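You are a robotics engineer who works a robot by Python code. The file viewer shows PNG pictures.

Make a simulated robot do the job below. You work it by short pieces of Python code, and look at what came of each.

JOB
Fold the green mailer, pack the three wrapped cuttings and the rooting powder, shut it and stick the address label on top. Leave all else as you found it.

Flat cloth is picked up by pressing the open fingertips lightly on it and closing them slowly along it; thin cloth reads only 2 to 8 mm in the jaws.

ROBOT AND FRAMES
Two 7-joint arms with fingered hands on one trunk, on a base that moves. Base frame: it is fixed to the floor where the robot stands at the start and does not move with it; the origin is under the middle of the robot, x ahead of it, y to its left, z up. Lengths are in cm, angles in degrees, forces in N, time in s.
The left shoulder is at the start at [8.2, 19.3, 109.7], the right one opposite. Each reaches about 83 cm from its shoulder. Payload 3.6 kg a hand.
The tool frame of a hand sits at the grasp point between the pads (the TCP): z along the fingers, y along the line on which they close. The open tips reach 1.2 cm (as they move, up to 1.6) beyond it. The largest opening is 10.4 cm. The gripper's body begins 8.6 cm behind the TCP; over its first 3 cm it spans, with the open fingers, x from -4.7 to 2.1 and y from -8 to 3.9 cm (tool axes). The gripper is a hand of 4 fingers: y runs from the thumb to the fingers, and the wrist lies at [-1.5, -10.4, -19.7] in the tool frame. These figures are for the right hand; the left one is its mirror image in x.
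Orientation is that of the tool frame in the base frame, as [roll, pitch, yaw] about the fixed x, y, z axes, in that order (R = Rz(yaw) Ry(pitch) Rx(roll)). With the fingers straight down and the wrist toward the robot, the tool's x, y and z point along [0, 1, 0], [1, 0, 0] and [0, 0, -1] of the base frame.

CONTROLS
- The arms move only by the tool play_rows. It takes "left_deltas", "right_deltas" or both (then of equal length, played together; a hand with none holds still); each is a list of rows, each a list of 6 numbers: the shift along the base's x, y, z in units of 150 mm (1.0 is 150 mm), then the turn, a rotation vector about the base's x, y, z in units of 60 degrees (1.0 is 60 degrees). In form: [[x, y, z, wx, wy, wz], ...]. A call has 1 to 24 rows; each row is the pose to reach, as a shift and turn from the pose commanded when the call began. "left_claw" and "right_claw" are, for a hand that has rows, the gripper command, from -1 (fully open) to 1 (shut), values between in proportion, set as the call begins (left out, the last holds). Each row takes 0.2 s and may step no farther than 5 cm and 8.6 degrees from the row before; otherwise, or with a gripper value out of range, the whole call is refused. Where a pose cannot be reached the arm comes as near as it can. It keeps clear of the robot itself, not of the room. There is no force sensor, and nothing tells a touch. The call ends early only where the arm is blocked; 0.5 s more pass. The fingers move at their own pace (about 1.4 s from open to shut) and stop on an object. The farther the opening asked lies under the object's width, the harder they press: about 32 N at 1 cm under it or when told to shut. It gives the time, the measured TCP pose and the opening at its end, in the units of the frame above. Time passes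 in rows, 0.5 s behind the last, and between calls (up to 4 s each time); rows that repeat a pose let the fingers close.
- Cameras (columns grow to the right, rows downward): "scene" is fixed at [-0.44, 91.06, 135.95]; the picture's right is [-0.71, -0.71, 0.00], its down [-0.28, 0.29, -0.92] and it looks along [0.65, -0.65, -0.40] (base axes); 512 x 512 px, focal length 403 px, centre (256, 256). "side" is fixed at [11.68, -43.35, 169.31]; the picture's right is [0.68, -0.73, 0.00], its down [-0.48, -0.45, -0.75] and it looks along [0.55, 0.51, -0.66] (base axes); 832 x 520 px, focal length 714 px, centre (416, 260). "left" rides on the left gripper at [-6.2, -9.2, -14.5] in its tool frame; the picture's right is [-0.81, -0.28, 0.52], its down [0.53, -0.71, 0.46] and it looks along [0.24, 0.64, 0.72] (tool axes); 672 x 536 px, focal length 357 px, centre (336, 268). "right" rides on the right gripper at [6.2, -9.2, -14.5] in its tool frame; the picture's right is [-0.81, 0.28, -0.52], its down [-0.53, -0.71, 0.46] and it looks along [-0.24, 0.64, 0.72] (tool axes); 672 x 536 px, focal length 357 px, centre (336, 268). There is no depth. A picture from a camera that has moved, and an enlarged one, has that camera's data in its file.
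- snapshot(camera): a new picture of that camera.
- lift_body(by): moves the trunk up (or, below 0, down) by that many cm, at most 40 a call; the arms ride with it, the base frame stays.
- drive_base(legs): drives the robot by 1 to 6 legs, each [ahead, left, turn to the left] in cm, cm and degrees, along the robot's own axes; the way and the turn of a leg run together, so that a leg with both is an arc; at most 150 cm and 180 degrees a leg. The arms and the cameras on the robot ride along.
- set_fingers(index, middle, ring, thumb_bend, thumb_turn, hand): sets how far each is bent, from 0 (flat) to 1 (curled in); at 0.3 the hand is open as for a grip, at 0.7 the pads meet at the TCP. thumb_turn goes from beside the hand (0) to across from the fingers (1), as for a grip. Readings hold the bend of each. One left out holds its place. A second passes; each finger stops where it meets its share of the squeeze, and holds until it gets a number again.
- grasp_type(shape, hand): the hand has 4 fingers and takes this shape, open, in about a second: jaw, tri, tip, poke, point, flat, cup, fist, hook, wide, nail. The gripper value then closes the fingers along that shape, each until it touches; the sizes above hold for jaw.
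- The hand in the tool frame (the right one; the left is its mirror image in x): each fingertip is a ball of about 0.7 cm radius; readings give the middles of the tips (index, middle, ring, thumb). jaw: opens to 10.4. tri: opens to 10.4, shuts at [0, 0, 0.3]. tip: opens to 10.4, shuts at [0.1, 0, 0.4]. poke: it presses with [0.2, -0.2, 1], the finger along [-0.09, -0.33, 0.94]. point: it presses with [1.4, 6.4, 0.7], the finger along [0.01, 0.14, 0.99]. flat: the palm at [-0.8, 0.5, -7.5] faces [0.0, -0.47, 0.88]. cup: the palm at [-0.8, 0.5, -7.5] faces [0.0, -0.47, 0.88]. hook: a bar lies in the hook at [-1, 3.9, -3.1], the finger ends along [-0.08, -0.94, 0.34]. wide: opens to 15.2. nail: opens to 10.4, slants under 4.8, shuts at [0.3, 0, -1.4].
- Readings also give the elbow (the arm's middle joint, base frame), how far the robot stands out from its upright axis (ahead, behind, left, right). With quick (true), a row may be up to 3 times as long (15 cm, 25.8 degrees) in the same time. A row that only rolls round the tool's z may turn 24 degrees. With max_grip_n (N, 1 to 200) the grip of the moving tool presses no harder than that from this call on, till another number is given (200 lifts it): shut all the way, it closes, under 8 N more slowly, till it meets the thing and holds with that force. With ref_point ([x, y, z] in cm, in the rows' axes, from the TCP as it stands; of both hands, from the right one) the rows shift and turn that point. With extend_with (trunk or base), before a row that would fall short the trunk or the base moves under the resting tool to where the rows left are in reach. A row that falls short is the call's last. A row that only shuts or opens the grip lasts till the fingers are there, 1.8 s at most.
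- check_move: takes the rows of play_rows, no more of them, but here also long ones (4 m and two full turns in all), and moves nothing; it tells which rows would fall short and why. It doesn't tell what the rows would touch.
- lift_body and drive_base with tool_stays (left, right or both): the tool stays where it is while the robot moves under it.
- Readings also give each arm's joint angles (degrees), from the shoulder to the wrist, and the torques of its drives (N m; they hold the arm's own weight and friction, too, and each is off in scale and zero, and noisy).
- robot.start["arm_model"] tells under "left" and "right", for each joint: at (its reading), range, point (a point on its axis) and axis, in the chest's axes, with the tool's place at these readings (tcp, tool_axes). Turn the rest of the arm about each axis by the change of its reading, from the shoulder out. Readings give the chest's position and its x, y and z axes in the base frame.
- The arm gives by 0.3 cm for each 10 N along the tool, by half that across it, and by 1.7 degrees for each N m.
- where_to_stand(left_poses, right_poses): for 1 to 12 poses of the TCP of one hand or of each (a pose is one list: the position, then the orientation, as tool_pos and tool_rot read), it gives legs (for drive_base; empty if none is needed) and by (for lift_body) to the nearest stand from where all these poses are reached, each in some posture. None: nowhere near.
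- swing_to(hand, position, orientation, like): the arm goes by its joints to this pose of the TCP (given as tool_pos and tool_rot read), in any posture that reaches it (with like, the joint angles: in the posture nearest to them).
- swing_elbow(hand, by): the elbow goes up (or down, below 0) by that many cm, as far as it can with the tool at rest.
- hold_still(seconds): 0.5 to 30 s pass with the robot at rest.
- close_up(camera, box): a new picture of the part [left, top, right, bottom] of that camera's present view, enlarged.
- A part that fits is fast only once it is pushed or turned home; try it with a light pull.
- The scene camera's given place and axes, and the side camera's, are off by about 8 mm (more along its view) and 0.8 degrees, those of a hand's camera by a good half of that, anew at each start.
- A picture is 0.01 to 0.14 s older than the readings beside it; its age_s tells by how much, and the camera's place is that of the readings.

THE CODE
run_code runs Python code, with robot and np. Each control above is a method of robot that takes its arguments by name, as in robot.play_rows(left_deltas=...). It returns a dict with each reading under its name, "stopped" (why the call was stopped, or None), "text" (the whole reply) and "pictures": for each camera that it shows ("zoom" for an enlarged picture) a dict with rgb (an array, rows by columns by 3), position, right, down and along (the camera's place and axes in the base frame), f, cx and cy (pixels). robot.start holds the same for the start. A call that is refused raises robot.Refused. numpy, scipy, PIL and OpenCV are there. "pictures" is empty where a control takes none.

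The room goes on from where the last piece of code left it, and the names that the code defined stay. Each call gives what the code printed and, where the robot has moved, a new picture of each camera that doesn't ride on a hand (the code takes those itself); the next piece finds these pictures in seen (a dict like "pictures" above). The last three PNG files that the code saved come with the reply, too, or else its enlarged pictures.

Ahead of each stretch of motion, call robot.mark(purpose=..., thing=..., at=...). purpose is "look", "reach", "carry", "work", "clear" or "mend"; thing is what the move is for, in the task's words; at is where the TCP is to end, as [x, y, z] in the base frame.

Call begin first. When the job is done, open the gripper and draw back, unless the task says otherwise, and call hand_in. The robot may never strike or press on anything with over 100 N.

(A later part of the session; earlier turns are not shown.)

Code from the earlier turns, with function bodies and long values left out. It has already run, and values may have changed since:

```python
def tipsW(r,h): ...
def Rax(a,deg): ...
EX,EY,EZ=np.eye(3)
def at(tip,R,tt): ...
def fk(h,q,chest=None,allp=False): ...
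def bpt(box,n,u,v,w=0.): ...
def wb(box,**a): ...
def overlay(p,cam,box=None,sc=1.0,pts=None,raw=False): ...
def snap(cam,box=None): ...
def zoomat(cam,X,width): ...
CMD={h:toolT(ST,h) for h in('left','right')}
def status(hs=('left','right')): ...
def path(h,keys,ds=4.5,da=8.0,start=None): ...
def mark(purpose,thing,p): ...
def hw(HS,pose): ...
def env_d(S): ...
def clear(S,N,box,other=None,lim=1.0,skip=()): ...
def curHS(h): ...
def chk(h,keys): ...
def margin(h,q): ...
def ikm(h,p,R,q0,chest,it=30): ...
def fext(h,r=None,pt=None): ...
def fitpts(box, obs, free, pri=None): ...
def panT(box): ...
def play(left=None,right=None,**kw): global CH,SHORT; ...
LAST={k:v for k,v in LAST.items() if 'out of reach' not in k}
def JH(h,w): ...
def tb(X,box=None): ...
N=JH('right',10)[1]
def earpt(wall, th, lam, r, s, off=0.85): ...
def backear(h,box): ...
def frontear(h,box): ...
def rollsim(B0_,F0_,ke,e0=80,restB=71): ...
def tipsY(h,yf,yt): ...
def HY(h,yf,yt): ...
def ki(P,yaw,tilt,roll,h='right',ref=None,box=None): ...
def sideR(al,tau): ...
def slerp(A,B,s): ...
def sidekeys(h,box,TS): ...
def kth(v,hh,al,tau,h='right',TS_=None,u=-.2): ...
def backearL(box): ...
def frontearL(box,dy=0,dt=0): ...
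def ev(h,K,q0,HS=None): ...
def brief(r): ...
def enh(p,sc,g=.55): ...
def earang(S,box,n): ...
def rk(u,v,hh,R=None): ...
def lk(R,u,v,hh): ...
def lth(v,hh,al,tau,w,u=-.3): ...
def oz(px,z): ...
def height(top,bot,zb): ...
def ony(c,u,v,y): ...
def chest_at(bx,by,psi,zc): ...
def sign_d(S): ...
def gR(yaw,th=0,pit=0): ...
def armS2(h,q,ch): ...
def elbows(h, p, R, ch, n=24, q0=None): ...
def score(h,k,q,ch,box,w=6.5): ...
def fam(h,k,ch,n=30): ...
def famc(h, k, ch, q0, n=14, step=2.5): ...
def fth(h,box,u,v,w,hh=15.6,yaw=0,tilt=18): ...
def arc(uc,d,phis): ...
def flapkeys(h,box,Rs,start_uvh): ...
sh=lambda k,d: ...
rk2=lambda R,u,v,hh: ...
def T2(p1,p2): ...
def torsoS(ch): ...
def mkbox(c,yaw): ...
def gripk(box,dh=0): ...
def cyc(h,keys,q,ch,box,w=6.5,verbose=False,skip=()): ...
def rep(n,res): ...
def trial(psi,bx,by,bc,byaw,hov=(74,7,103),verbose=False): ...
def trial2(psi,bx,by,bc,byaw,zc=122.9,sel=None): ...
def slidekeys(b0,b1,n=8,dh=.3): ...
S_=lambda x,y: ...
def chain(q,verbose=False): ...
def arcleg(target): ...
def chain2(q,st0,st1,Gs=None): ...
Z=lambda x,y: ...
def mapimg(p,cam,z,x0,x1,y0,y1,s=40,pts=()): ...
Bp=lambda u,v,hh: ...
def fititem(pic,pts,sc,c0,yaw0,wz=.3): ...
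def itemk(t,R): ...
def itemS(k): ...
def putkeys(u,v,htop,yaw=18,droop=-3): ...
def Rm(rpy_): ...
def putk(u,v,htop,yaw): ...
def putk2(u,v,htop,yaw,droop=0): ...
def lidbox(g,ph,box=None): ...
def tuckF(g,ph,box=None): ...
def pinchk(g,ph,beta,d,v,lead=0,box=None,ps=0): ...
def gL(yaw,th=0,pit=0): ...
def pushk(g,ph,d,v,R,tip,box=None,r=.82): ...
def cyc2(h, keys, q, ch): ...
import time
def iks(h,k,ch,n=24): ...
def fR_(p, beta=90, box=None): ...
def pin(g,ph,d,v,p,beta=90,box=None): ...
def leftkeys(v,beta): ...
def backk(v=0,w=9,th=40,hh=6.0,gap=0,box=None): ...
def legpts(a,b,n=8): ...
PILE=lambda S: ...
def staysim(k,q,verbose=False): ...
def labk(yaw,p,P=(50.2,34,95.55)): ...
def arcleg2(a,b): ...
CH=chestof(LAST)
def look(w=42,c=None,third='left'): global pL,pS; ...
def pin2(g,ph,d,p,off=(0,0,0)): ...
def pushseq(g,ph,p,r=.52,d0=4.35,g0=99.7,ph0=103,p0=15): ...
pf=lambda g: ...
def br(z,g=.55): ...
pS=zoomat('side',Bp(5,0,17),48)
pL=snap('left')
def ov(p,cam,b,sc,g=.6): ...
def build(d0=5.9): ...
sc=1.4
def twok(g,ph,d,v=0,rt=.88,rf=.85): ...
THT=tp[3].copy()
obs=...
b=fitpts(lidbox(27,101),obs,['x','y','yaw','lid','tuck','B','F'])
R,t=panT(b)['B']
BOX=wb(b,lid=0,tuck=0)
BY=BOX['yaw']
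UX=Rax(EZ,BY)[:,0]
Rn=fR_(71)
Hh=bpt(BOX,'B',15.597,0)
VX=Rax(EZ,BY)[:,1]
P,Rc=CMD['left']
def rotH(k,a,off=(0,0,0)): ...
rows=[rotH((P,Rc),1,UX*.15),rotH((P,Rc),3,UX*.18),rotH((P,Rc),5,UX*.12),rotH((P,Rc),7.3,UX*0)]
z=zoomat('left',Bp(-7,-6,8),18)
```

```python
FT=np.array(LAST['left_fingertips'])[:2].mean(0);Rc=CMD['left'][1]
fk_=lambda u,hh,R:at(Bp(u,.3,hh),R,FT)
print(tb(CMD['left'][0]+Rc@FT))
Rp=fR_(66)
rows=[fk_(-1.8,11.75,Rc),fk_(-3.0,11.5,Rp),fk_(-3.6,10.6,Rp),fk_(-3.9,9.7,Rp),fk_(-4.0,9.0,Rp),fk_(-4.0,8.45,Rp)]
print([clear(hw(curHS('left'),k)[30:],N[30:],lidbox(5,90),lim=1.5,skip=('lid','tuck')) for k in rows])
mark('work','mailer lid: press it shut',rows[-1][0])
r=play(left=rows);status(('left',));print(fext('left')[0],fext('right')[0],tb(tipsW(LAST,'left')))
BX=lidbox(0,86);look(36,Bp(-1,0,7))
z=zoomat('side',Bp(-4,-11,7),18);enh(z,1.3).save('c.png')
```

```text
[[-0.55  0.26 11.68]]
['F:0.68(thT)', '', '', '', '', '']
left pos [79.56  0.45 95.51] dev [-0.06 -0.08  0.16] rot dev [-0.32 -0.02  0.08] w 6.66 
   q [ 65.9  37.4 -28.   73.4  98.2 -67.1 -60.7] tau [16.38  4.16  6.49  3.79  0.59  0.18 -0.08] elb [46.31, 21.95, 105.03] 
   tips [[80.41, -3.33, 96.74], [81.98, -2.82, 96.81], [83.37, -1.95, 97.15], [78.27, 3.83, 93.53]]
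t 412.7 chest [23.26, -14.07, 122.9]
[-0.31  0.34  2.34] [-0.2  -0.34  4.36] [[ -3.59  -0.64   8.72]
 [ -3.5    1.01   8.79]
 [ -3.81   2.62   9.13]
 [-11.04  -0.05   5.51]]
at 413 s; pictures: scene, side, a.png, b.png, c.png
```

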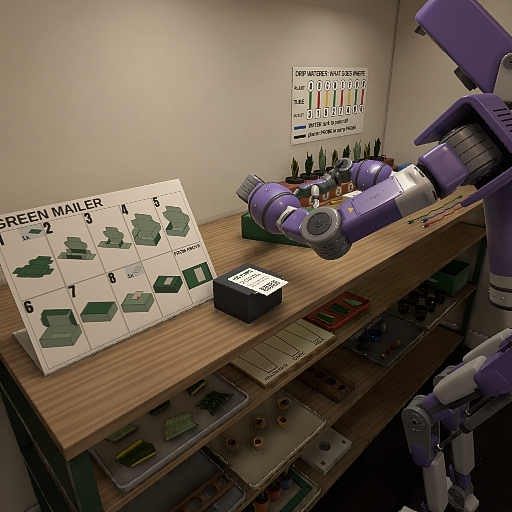

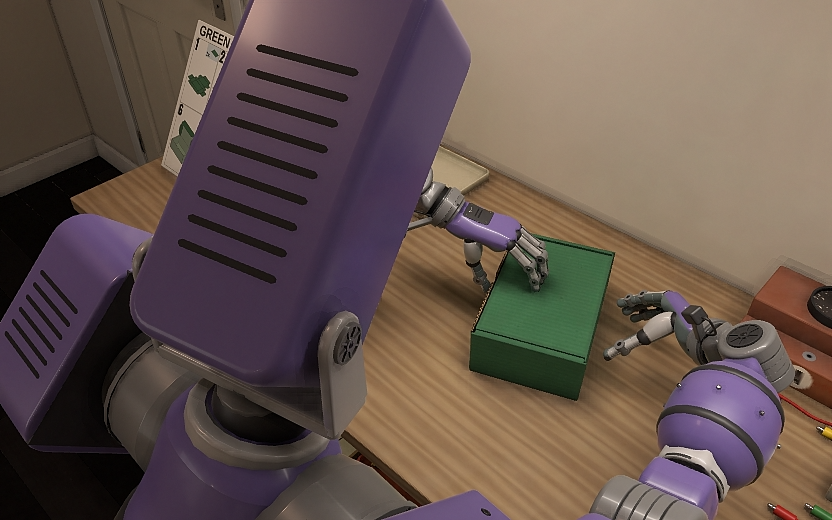

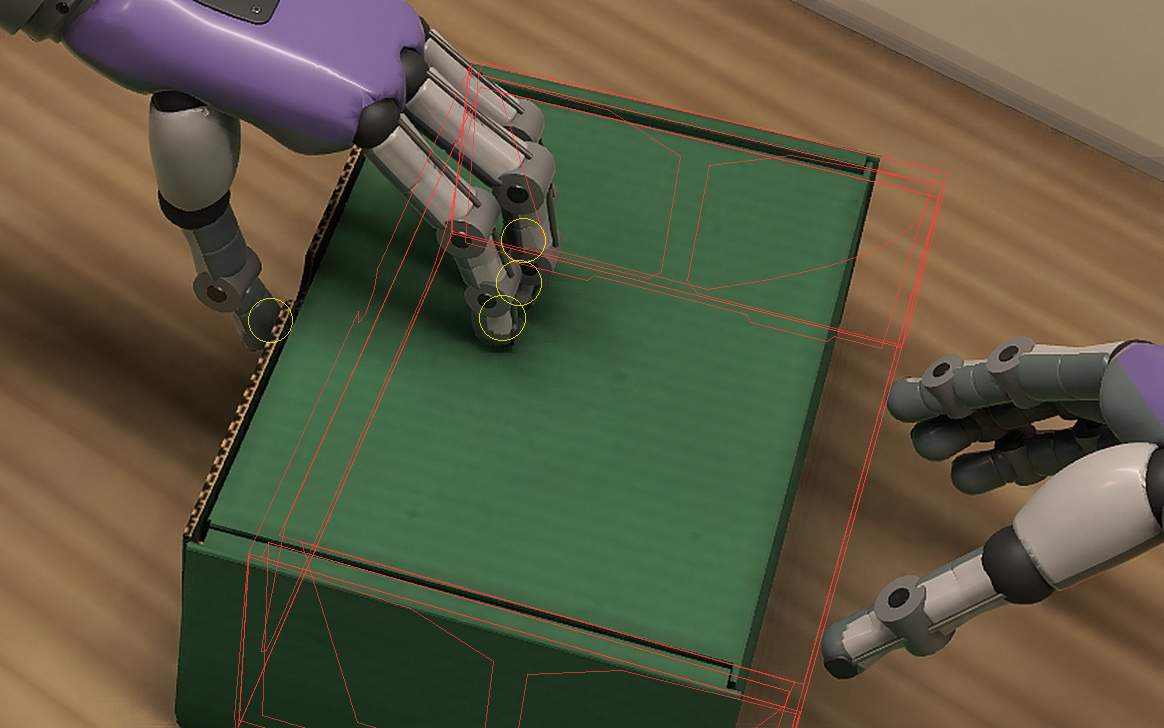

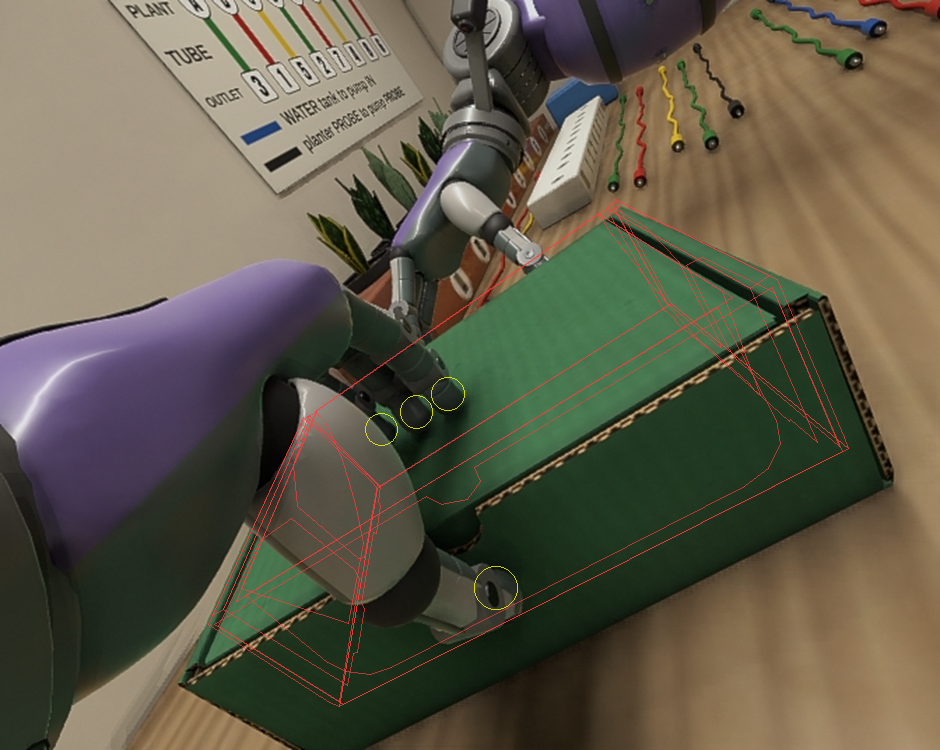

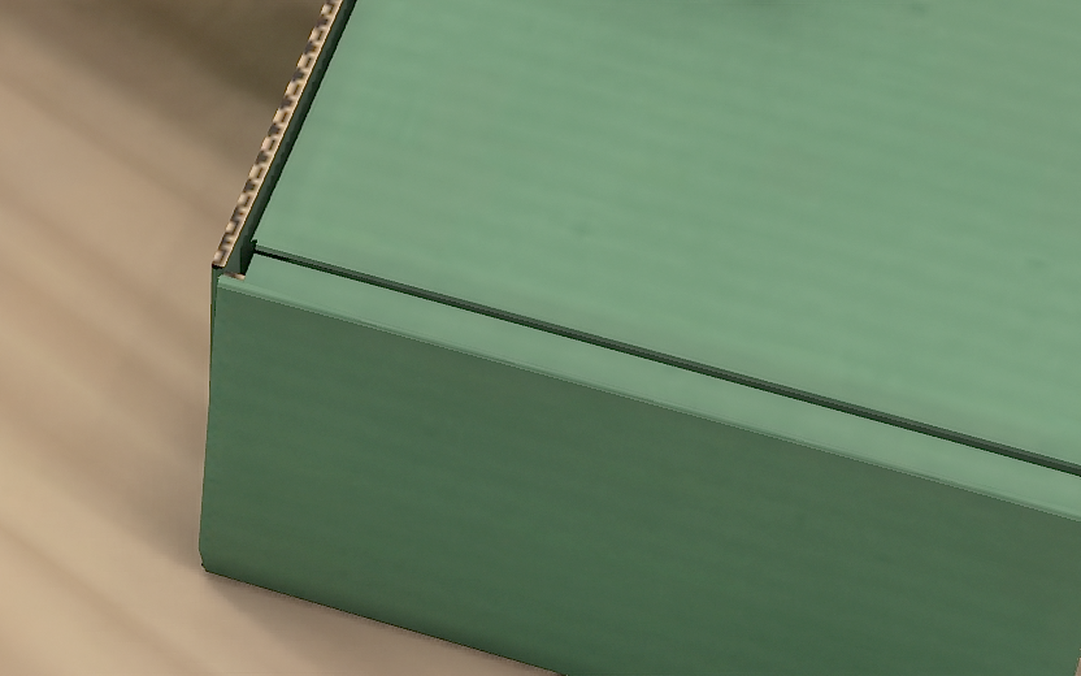

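```python
P,Rc=CMD['left']
r=play(left=[(P+[0,0,-.35],Rc),(P+[0,0,-.65],Rc),(P+[0,0,-.65],Rc)]);status(('left',));print(fext('left')[0],tb(tipsW(LAST,'left')))
pS=zoomat('side',Bp(-2,0,7),38);pL=snap('left');enh(pS,1.4,.7).save('a.png');enh(pL,1.4,.7).save('b.png')
z=zoomat('side',Bp(-4,-11,7),18);enh(z,1.3).save('c.png')
```

```text
left pos [79.53  0.43 95.09] dev [-0.09 -0.1   0.39] rot dev [-0.58 -0.44 -0.02] w 6.7 
   q [ 65.5  37.1 -27.8  72.8  98.5 -66.8 -61.8] tau [12.62  4.07  4.26  3.01 -0.48  0.02 -0.1 ] elb [46.19, 21.82, 104.75] 
   tips [[80.36, -3.35, 96.34], [81.93, -2.68, 96.58], [83.32, -1.97, 96.77], [78.26, 3.8, 93.08]]
t 413.4 chest [23.43, -13.97, 122.96]
[-1.77  1.44  9.2 ] [[ -3.59  -0.69   8.32]
 [ -3.65   1.02   8.56]
 [ -3.81   2.57   8.75]
 [-11.01  -0.07   5.06]]
at 413 s; pictures: scene, side, a.png, b.png, c.png
```

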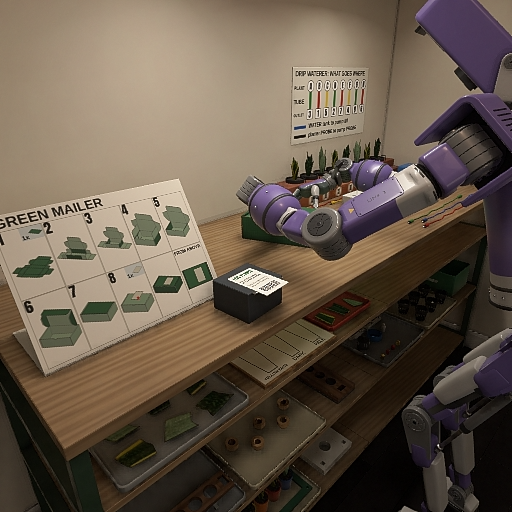

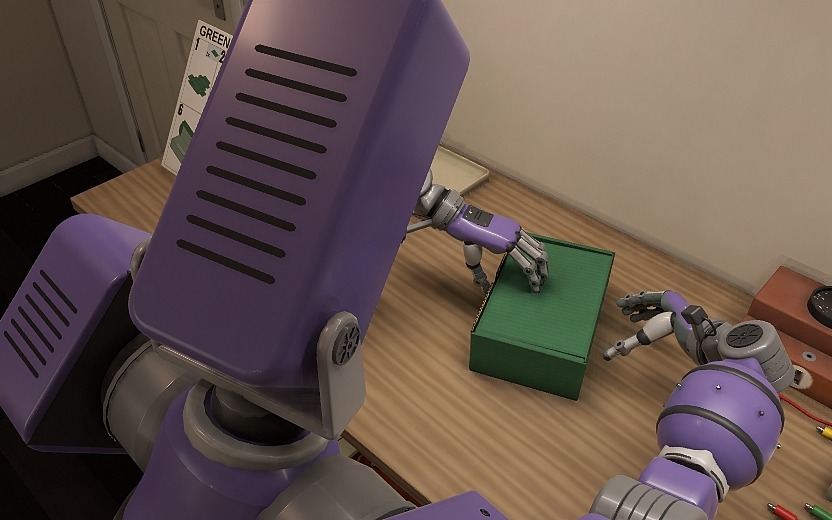

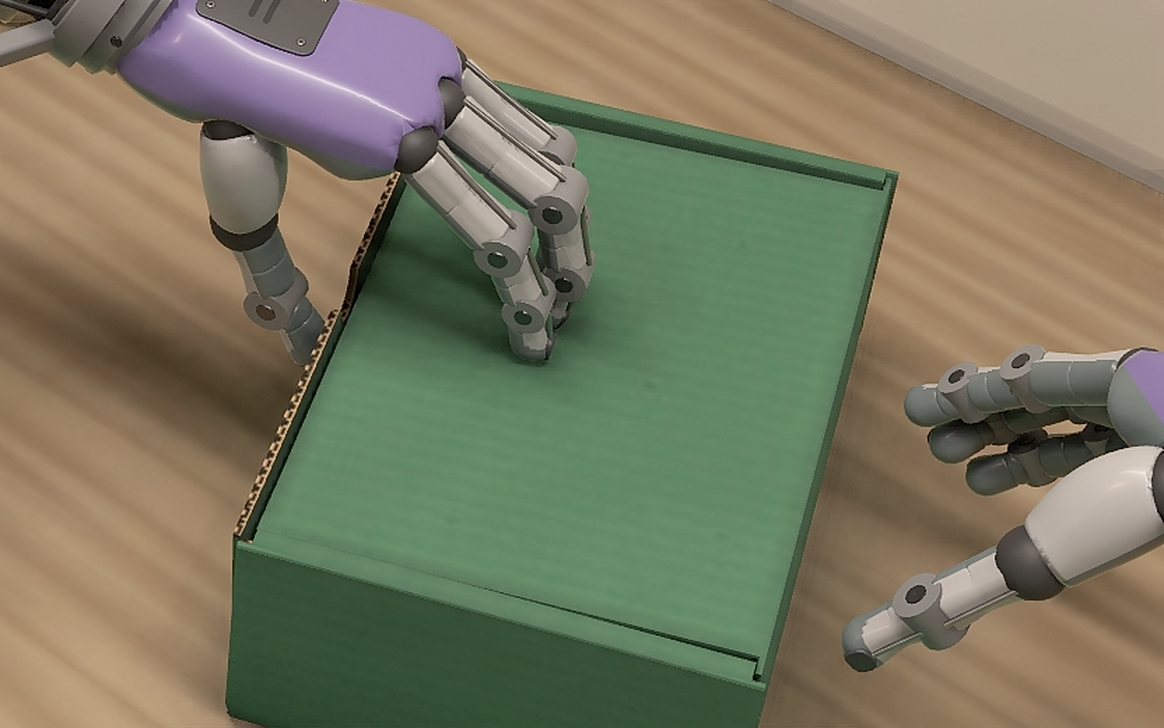

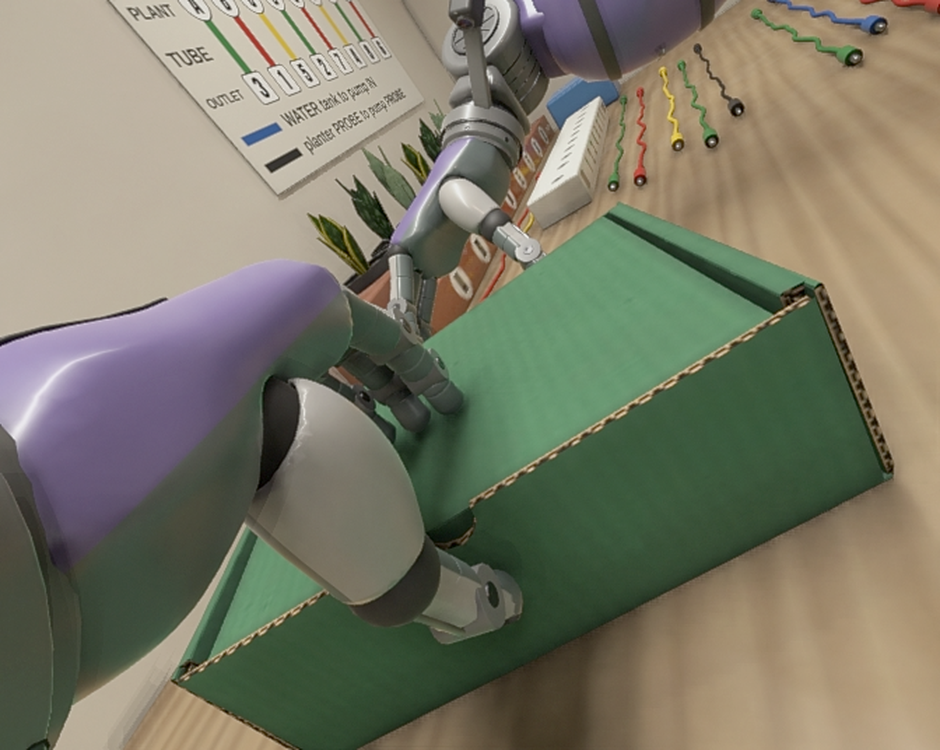

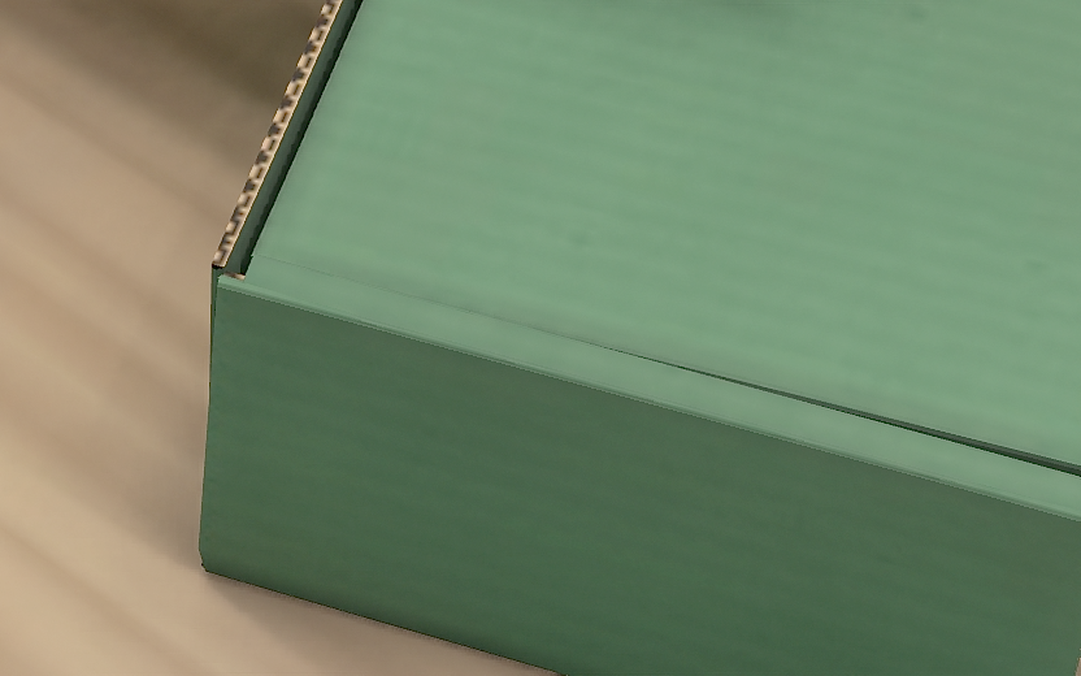

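```python
obs=[(pS,'side','B',(15.6,12.03),np.array([897,175])/sc),(pS,'side','F',(-15.6,-12.03),np.array([238,537])/sc),(pS,'side','F',(-15.6,-1.05),np.array([334,314])/sc),
     (pL,'left','F',(-15.6,-12.03),np.array([807,297])/sc),(pL,'left','F',(-15.6,-1.05),np.array([472,503])/sc),(pL,'left','F',(-15.6,12.03),np.array([182,678])/sc),(pL,'left','base',(-7.87,-12.25),np.array([889,473])/sc),(pL,'left','B',(15.6,-12.03),np.array([618,205])/sc)]
b=fitpts(lidbox(-1.5,86),obs,['x','y','yaw','B','F']);BOX=lidbox(-1.3,86,b);BY=BOX['yaw'];UX,VX=Rax(EZ,BY)[:,0],Rax(EZ,BY)[:,1]
ov(pS,'side',BOX,1.3).save('a.png')
z=zoomat('scene',(55,35,94),22);enh(z,2,.8).save('b.png')
z=zoomat('scene',(71,48,97),24);enh(z,2,.8).save('c.png')
```

```text
{'x': np.float64(81.71), 'y': np.float64(-4.77), 'yaw': np.float64(-67.82), 'B': np.float64(90.98), 'F': np.float64(87.44)} res [ 0.01  0.06  0.06 -0.03  0.25 -0.22  0.25  0.03  0.11  0.04  0.11  0.08  0.02 -0.01 -0.01  0.21]
at 413 s; pictures: a.png, b.png, c.png
```

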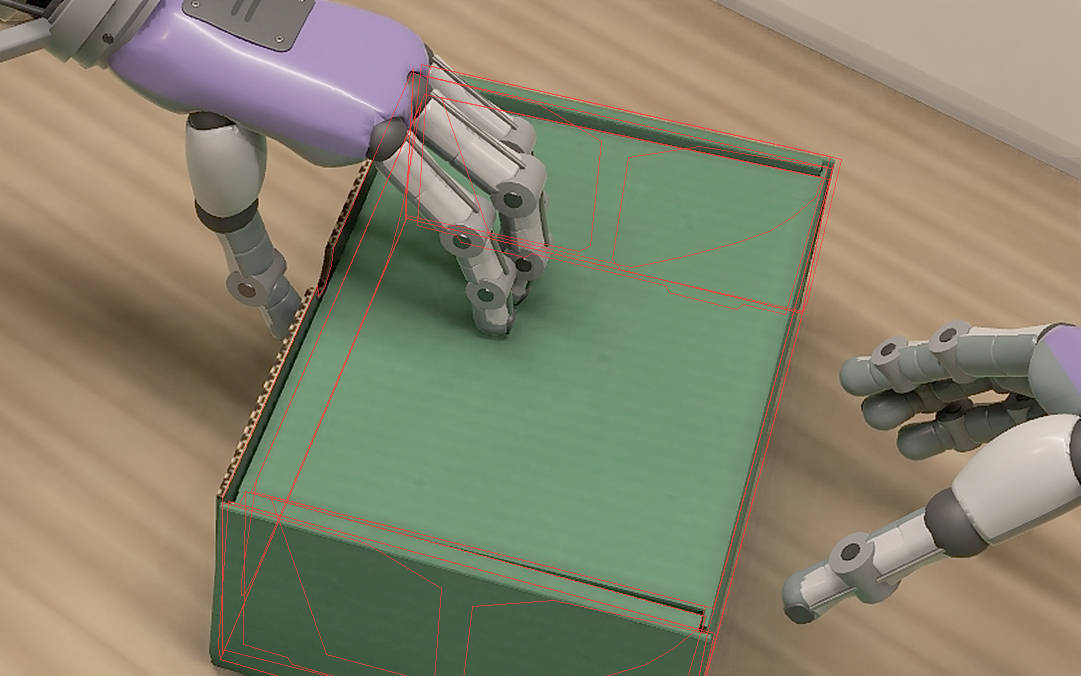

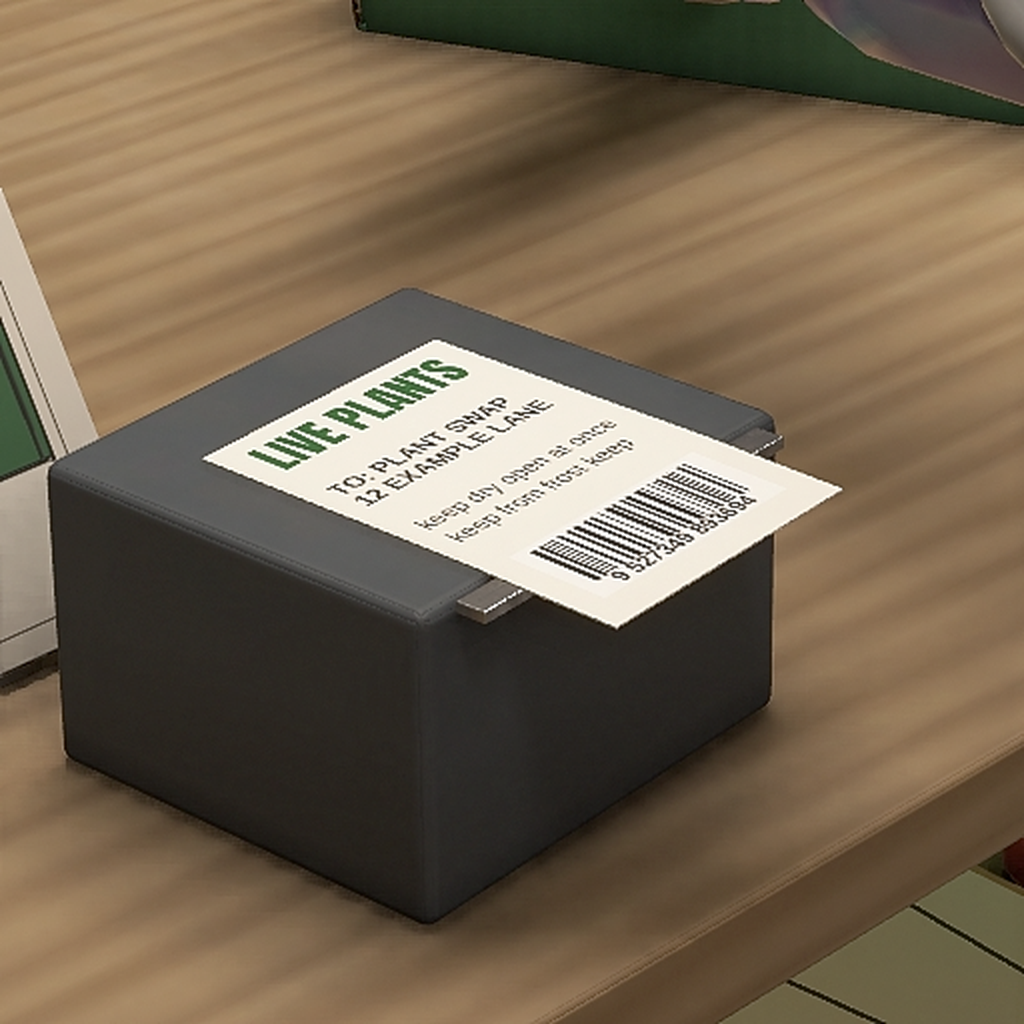

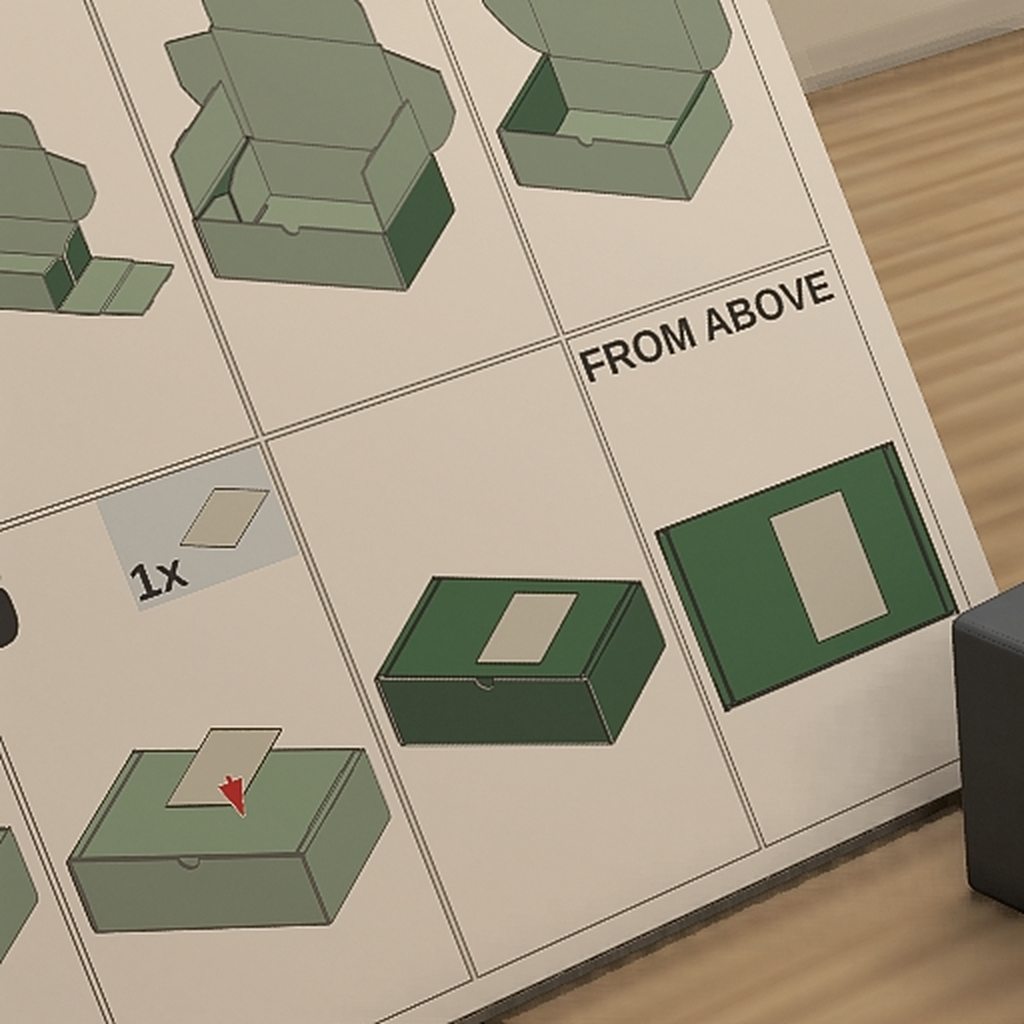

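```python
import cv2
Hm=cv2.getPerspectiveTransform(np.float32([[657,532],[891,443],[957,612],[726,710]]),np.float32([[8,12.4],[8,-12.4],[-8,-12.4],[-8,12.4]]))
print(cv2.perspectiveTransform(np.float32([[[768,516],[841,490],[888,612],[819,642]]]),Hm).round(1))
LC=np.array([[59.7,39.9],[60.3,32.2],[49.0,31.4],[48.45,38.9]]);LYAW=np.degrees(np.arctan2(*((LC[0]+LC[1])-(LC[2]+LC[3]))[::-1]));LCEN=LC.mean(0);print(LYAW,LCEN)
def pickk(dy,rel,p): return at(np.r_[LCEN,95.55]+Rax(EZ,LYAW)@[-4.5,dy,0],gR(LYAW+rel,0,90-p),[0,0,.35])
def placek(dy,rel,p,hh=10): return at(Bp(-4.5,-2.8+dy,hh),gR(BY+rel,0,90-p),[0,0,.35])
def score(h,k,ch,q0):
    q,e,_=ikm(h,*k,q0,ch,100)
    if e>.2:return -9,q
    best=(-9,q)
    for q in famc(h,k,ch,q,n=7)[::2]:
        A=armS2(h,q,ch);S=np.vstack([hw(JH(h,.3),k)[60:],A]);D=env_d(S);To=torsoS(ch);A2=np.vstack([A[:6],S[:4]])
        sf=(np.linalg.norm(A2[:,None,:3]-To[None,:,:3],axis=-1)-A2[:,3:4]-To[None,:,3]).min()
        s=min(D['table'].min(),D['disp'].min(),D['sign'].min(),sf,margin(h,q).min()/5,6)
        if s>best[0]:best=(s,q)
    return best
qL=np.array(LAST['left_joint angles'],float);t0=time.time()
for st in((19.4,-14,-3),(19.4,-14,12),(19.4,-14,25),(19.4,-14,38),(17,-6,15),(17,-6,25),(14,-6,10),(19,2,25)):
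  for zc in(123,113):
    ch=chest_at(*st,zc);o=''
    for rel,dy in((0,0),(25,-1.5),(40,-2.3)):
        s1,q1=score('left',pickk(dy,rel,14),ch,np.array([20.,20,20,100,120,-60,-95]));s2,q2=score('left',placek(dy,rel,28),ch,qL)
        o+=' | rel%d pick %.1f place %.1f'%(rel,s1,s2)
    print(st,zc,o)
print(time.time()-t0)
```

```text
[[[ 5.9  1.9]
  [ 5.7 -5.9]
  [-5.7 -5.8]
  [-5.8  1.7]]]
4.563822418106593 [54.36 35.6 ]
(19.4, -14, -3) 123  | rel0 pick 4.4 place 3.0 | rel25 pick -1.7 place 2.6 | rel40 pick -9.0 place 2.3
(19.4, -14, -3) 113  | rel0 pick 5.0 place -0.8 | rel25 pick 0.6 place 1.6 | rel40 pick -9.0 place -0.4
(19.4, -14, 12) 123  | rel0 pick 5.3 place 4.2 | rel25 pick 0.9 place 2.9 | rel40 pick -5.3 place 2.4
(19.4, -14, 12) 113  | rel0 pick 5.3 place -0.1 | rel25 pick 2.0 place 1.7 | rel40 pick -2.1 place -0.6
(19.4, -14, 25) 123  | rel0 pick 6.0 place -9.0 | rel25 pick 3.1 place 3.3 | rel40 pick -2.5 place 2.7
(19.4, -14, 25) 113  | rel0 pick 5.6 place 2.1 | rel25 pick 2.6 place 1.9 | rel40 pick 0.7 place -0.2
(19.4, -14, 38) 123  | rel0 pick 6.0 place -9.0 | rel25 pick 4.3 place 4.1 | rel40 pick -1.1 place 3.1
(19.4, -14, 38) 113  | rel0 pick 6.0 place 1.8 | rel25 pick 3.7 place 2.1 | rel40 pick 2.6 place 0.6
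(17, -6, 15) 123  | rel0 pick 4.3 place 4.0 | rel25 pick -3.5 place 3.0 | rel40 pick -9.0 place 1.7
(17, -6, 15) 113  | rel0 pick 2.9 place -0.1 | rel25 pick 0.2 place 0.7 | rel40 pick -9.0 place -1.1
(17, -6, 25) 123  | rel0 pick 5.3 place -9.0 | rel25 pick -1.1 place 3.2 | rel40 pick -9.0 place 2.4
(17, -6, 25) 113  | rel0 pick 3.4 place 1.4 | rel25 pick 1.4 place 1.3 | rel40 pick -9.0 place -0.8
(14, -6, 10) 123  | rel0 pick 4.2 place 4.5 | rel25 pick -3.5 place 2.9 | rel40 pick -9.0 place 1.9
(14, -6, 10) 113  | rel0 pick 3.1 place 0.6 | rel25 pick -0.1 place 0.7 | rel40 pick -9.0 place -0.9
(19, 2, 25) 123  | rel0 pick 4.4 place 2.0 | rel25 pick -6.2 place 2.8 | rel40 pick -9.0 place 1.5
(19, 2, 25) 113  | rel0 pick 1.1 place -1.0 | rel25 pick -4.3 place -0.5 | rel40 pick -9.0 place -1.8
5.338169097900391
at 413 s; pictures: none, as the robot has not moved
```

```python
def placek(dy,rel,p,hh=10,u=-4.5): return at(Bp(u,-2.0+dy,hh),gR(BY+rel,0,90-p),[0,0,.35])
def armrep(h,k,q,ch=None,w=3):
    ch=ch or CH;A=armS2(h,q,ch);S=np.vstack([hw(JH(h,w),k),A]);D=env_d(S);To=torsoS(ch);A2=np.vstack([A[:6],S[60:64]])
    sf=(np.linalg.norm(A2[:,None,:3]-To[None,:,:3],axis=-1)-A2[:,3:4]-To[None,:,3]).min()
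    return '%s elb%s table %.1f disp %.1f label %.1f self %.1f m%.0f'%(q.round(0),fk(h,q,ch,True)[2][3].round(0),D['table'].min(),D['disp'].min(),D['label'].min(),sf,margin(h,q).min())
for rel in(0,-15):
  k=pickk(0,rel,14);q,e,_=ikm('left',*k,np.array([20.,20,20,100,120,-60,-95]),CH,100);print(rel,e)
  for q in famc('left',k,CH,q,n=8)[::2]:print('   ',armrep('left',k,q))
P,Rc=CMD['left']
for rel in(0,-15):
  kp=pickk(0,rel,14);kpre=(kp[0]-kp[1][:,2]*4.5,kp[1])
  keys=[(P+[0,0,2]-UX*.4,Rc),(P+[-3,3,6],slerp(Rc,kp[1],.08)),(np.array([58,18,103]),slerp(Rc,kp[1],.5)),(np.array([46,28,99.5]),slerp(Rc,kp[1],.85)),kpre,kp]
  q=qL.copy();print('rel',rel)
  for k in path('left',keys,ds=6,da=12):
    q,e,_=ikm('left',*k,q,CH);print('  ',k[0].round(0),'e%.1f'%e,armrep('left',k,q))
  print(chk('left',keys))
```

```text
0 0.00020604666847607846
    [ -12.    8.   55.   98.  158.  -53. -119.] elb[10. 13. 96.] table 4.5 disp 1.5 label 0.9 self 8.6 m6
    [  -3.    3.   63.   98.  143.  -58. -107.] elb[14. 10. 94.] table 4.5 disp 1.5 label 0.9 self 6.1 m21
    [  7.  -1.  74.  98. 129. -66. -98.] elb[19.  8. 92.] table 4.5 disp 1.5 label 0.9 self 5.1 m22
    [ 19.  -3.  85.  98. 117. -77. -91.] elb[24.  6. 91.] table 4.5 disp 1.5 label 0.9 self 6.2 m20
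    [ 31.  -3.  97.  98. 106. -89. -86.] elb[30.  6. 91.] table 4.5 disp 1.5 label 0.9 self 8.7 m20
    [  42.   -0.  109.   98.   96. -102.  -84.] elb[36.  7. 92.] table 4.5 disp 1.5 label 0.9 self 10.3 m13
-15 0.0007122469354485317
    [ -13.   20.   52.   86.  161.  -67. -114.] elb[11. 19. 98.] table 4.5 disp 1.4 label 0.9 self 14.6 m3
    [  -4.   14.   62.   86.  146.  -72. -103.] elb[15. 16. 95.] table 4.5 disp 1.4 label 0.9 self 11.9 m18
    [  7.  10.  72.  86. 132. -80. -94.] elb[19. 14. 93.] table 4.5 disp 1.4 label 0.9 self 10.6 m32
    [ 18.   7.  83.  86. 119. -90. -87.] elb[24. 12. 92.] table 4.5 disp 1.4 label 0.9 self 11.1 m25
    [  29.    7.   95.   86.  107. -101.  -82.] elb[30. 12. 92.] table 4.5 disp 1.4 label 0.9 self 12.1 m14
    [  41.    9.  107.   86.   95. -113.  -80.] elb[35. 13. 93.] table 4.5 disp 1.4 label 0.9 self 13.5 m2
rel 0
   [79.  1. 97.] e0.0 [ 67.  38. -28.  74.  98. -68. -59.] elb[ 46.  22. 106.] table 6.5 disp 6.9 label 6.9 self 20.3 m47
   [ 77.   4. 101.] e0.0 [ 58.  47. -21.  90. 100. -61. -52.] elb[ 42.  27. 106.] table 10.4 disp 6.9 label 6.3 self 21.9 m54
   [ 72.   7. 101.] e0.0 [ 36.  58.  -8. 105. 105. -48. -52.] elb[ 34.  31. 106.] table 10.8 disp 7.3 label 7.5 self 23.8 m39
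   [ 67.  11. 102.] e0.0 [  7.  59.  16. 116. 111. -38. -57.] elb[ 26.  33. 107.] table 11.3 disp 8.8 label 7.9 self 24.2 m28
   [ 63.  14. 102.] e0.0 [-10.  47.  35. 124. 113. -39. -63.] elb[ 18.  29. 104.] table 11.7 disp 10.0 label 9.3 self 22.6 m20
   [ 58.  18. 103.] e0.0 [-17.  32.  47. 127. 118. -44. -71.] elb[ 12.  24. 101.] table 12.2 disp 9.9 label 9.4 self 20.4 m17
   [ 54.  21. 102.] e0.0 [-18.  17.  53. 126. 125. -49. -82.] elb[ 9. 18. 99.] table 10.9 disp 7.7 label 8.4 self 13.8 m18
   [ 50.  25. 101.] e0.0 [-17.   6.  59. 122. 132. -54. -91.] elb[ 8. 12. 98.] table 9.7 disp 5.1 label 6.0 self 8.4 m22
   [ 46.  28. 100.] e0.0 [-15.  -1.  64. 116. 139. -60. -98.] elb[ 8.  8. 97.] table 8.6 disp 5.8 label 3.6 self 4.4 m22
   [46. 31. 98.] e0.0 [ -11.   -1.   66.  109.  142.  -61. -101.] elb[10.  8. 96.] table 7.3 disp 5.8 label 2.2 self 4.2 m22
   [45. 35. 97.] e0.0 [  -7.   -0.   68.  101.  144.  -62. -104.] elb[12.  8. 95.] table 6.0 disp 5.5 label 2.6 self 4.5 m20
   [50. 35. 96.] e0.0 [  -2.    2.   64.   98.  141.  -59. -106.] elb[14. 10. 93.] table 4.5 disp 1.5 label 0.9 self 5.9 m23
every row is in reach
rel -15
   [79.  1. 97.] e0.0 [ 67.  38. -28.  74.  98. -68. -59.] elb[ 46.  22. 106.] table 6.5 disp 6.9 label 6.9 self 20.3 m47
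   [ 77.   4. 101.] e0.0 [ 59.  47. -21.  89. 101. -63. -53.] elb[ 42.  26. 106.] table 10.4 disp 6.8 label 6.3 self 21.9 m52
   [ 72.   7. 101.] e0.0 [ 38.  56.  -8. 103. 108. -52. -55.] elb[ 35.  31. 106.] table 10.8 disp 7.0 label 7.1 self 23.6 m41
   [ 67.  11. 102.] e0.0 [ 12.  59.  14. 112. 116. -44. -61.] elb[ 27.  32. 106.] table 11.3 disp 8.1 label 7.3 self 24.5 m32
   [ 63.  14. 102.] e0.0 [ -6.  48.  34. 118. 120. -47. -67.] elb[ 20.  30. 104.] table 11.7 disp 9.5 label 8.2 self 23.8 m26
   [ 58.  18. 103.] e0.0 [-13.  36.  46. 121. 125. -52. -74.] elb[ 14.  26. 102.] table 12.2 disp 9.1 label 8.6 self 21.4 m23
   [ 54.  21. 102.] e0.0 [-16.  24.  53. 119. 130. -58. -83.] elb[11. 21. 99.] table 10.9 disp 7.4 label 7.3 self 16.6 m25
   [ 50.  25. 101.] e0.0 [-16.  15.  59. 114. 137. -64. -90.] elb[ 9. 16. 98.] table 9.7 disp 5.1 label 5.6 self 12.4 m27
   [ 46.  28. 100.] e0.0 [-15.   9.  64. 107. 143. -70. -95.] elb[ 9. 13. 97.] table 8.6 disp 5.8 label 3.6 self 9.5 m21
   [46. 32. 98.] e0.0 [-11.  10.  65.  97. 145. -73. -98.] elb[10. 14. 97.] table 7.3 disp 5.7 label 2.1 self 10.2 m19
   [45. 36. 97.] e0.0 [  -8.   13.   66.   87.  148.  -76. -101.] elb[12. 15. 96.] table 6.0 disp 5.3 label 2.5 self 11.4 m16
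   [50. 35. 96.] e0.0 [  -3.   14.   62.   86.  145.  -72. -103.] elb[15. 16. 95.] table 4.5 disp 1.4 label 0.9 self 11.8 m19
every row is in reach
at 413 s; pictures: scene, side
```

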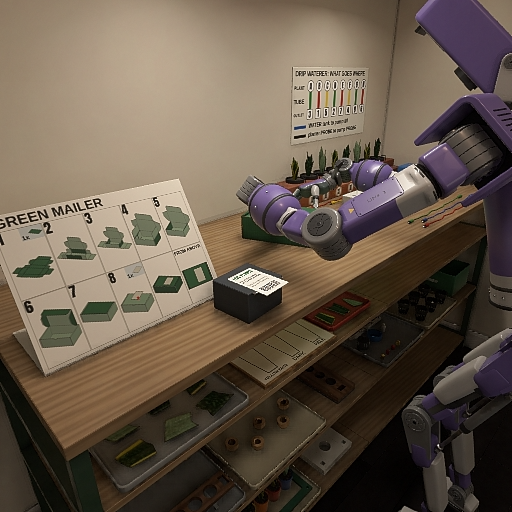

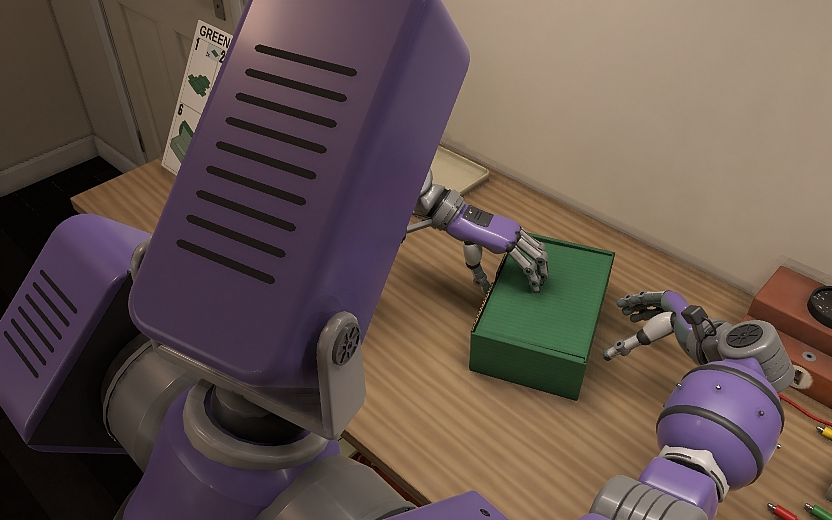

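```python
kp=pickk(0,0,10);kpre=(kp[0]-Rax(EZ,LYAW)[:,0]*4.0,kp[1])
keys=[(P+[0,0,1.6]-UX*.4,Rc,1),(P+[-3,3,6],slerp(Rc,kp[1],.08)),(np.array([58,19,103]),slerp(Rc,kp[1],.5)),(np.array([46,30,100.3]),slerp(Rc,kp[1],.85)),(kpre[0]+[-1.2,-1,1],kp[1]),kpre]
q=qL.copy();mn=99
for k in path('left',keys,ds=2):
    q,e,_=ikm('left',*k,q,CH);D=env_d(np.vstack([hw(JH('left',5),k),armS2('left',q,CH)]));mn=min(mn,D['label'].min(),D['disp'].min(),D['table'].min())
print(mn,armrep('left',kpre,q));c=chk('left',keys);print(c);assert mn>1.3 and 'every' in c
rows=path('left',keys,ds=4.2,da=7.5);print(len(rows))
mark('clear','mailer lid',keys[1][0]);r=play(left=rows[:3])
mark('reach','address label',kp[0]);r=play(left=rows[3:],left_claw=1-2*3.3/10.4);status(('left',))
pS=zoomat('side',Bp(0,0,7),38);ov(pS,'side',BOX,1.3).save('a.png')
LC3=np.c_[LC,np.full(4,95.55),np.full(4,.15)]
pL=snap('left');overlay(pL,'left',None,sc=1.5,pts=list(LC3)+list(tipsW(LAST,'left'))).save('b.png')
pC=zoomat('scene',(51,35,95),22);overlay(pC,'scene',None,sc=2,pts=list(LC3)+list(tipsW(LAST,'left'))).save('c.png')
```

```text
2.330797178397443 [  -2.   -1.   69.   96.  145.  -67. -108.] elb[14.  8. 93.] table 4.8 disp 4.9 label 1.9 self 4.4 m19
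every row is in reach
17
left pos [45.33 34.85 95.81] dev [-0.22 -0.05  0.2 ] rot dev [-0.11  0.09 -0.26] w 3.42 
   q [  -1.4   -1.    70.6   95.9  143.5  -67.9 -105.9] tau [-3.62  5.48  3.81  6.28  1.04 -0.11  0.04] elb [14.25, 7.89, 93.33] 
   tips [[46.15, 34.3, 98.12], [46.07, 36.03, 98.04], [45.55, 37.62, 98.11], [45.19, 34.83, 93.26]]
t 417.9 chest [23.37, -14.05, 122.97]
at 418 s; pictures: scene, side, a.png, b.png, c.png
```

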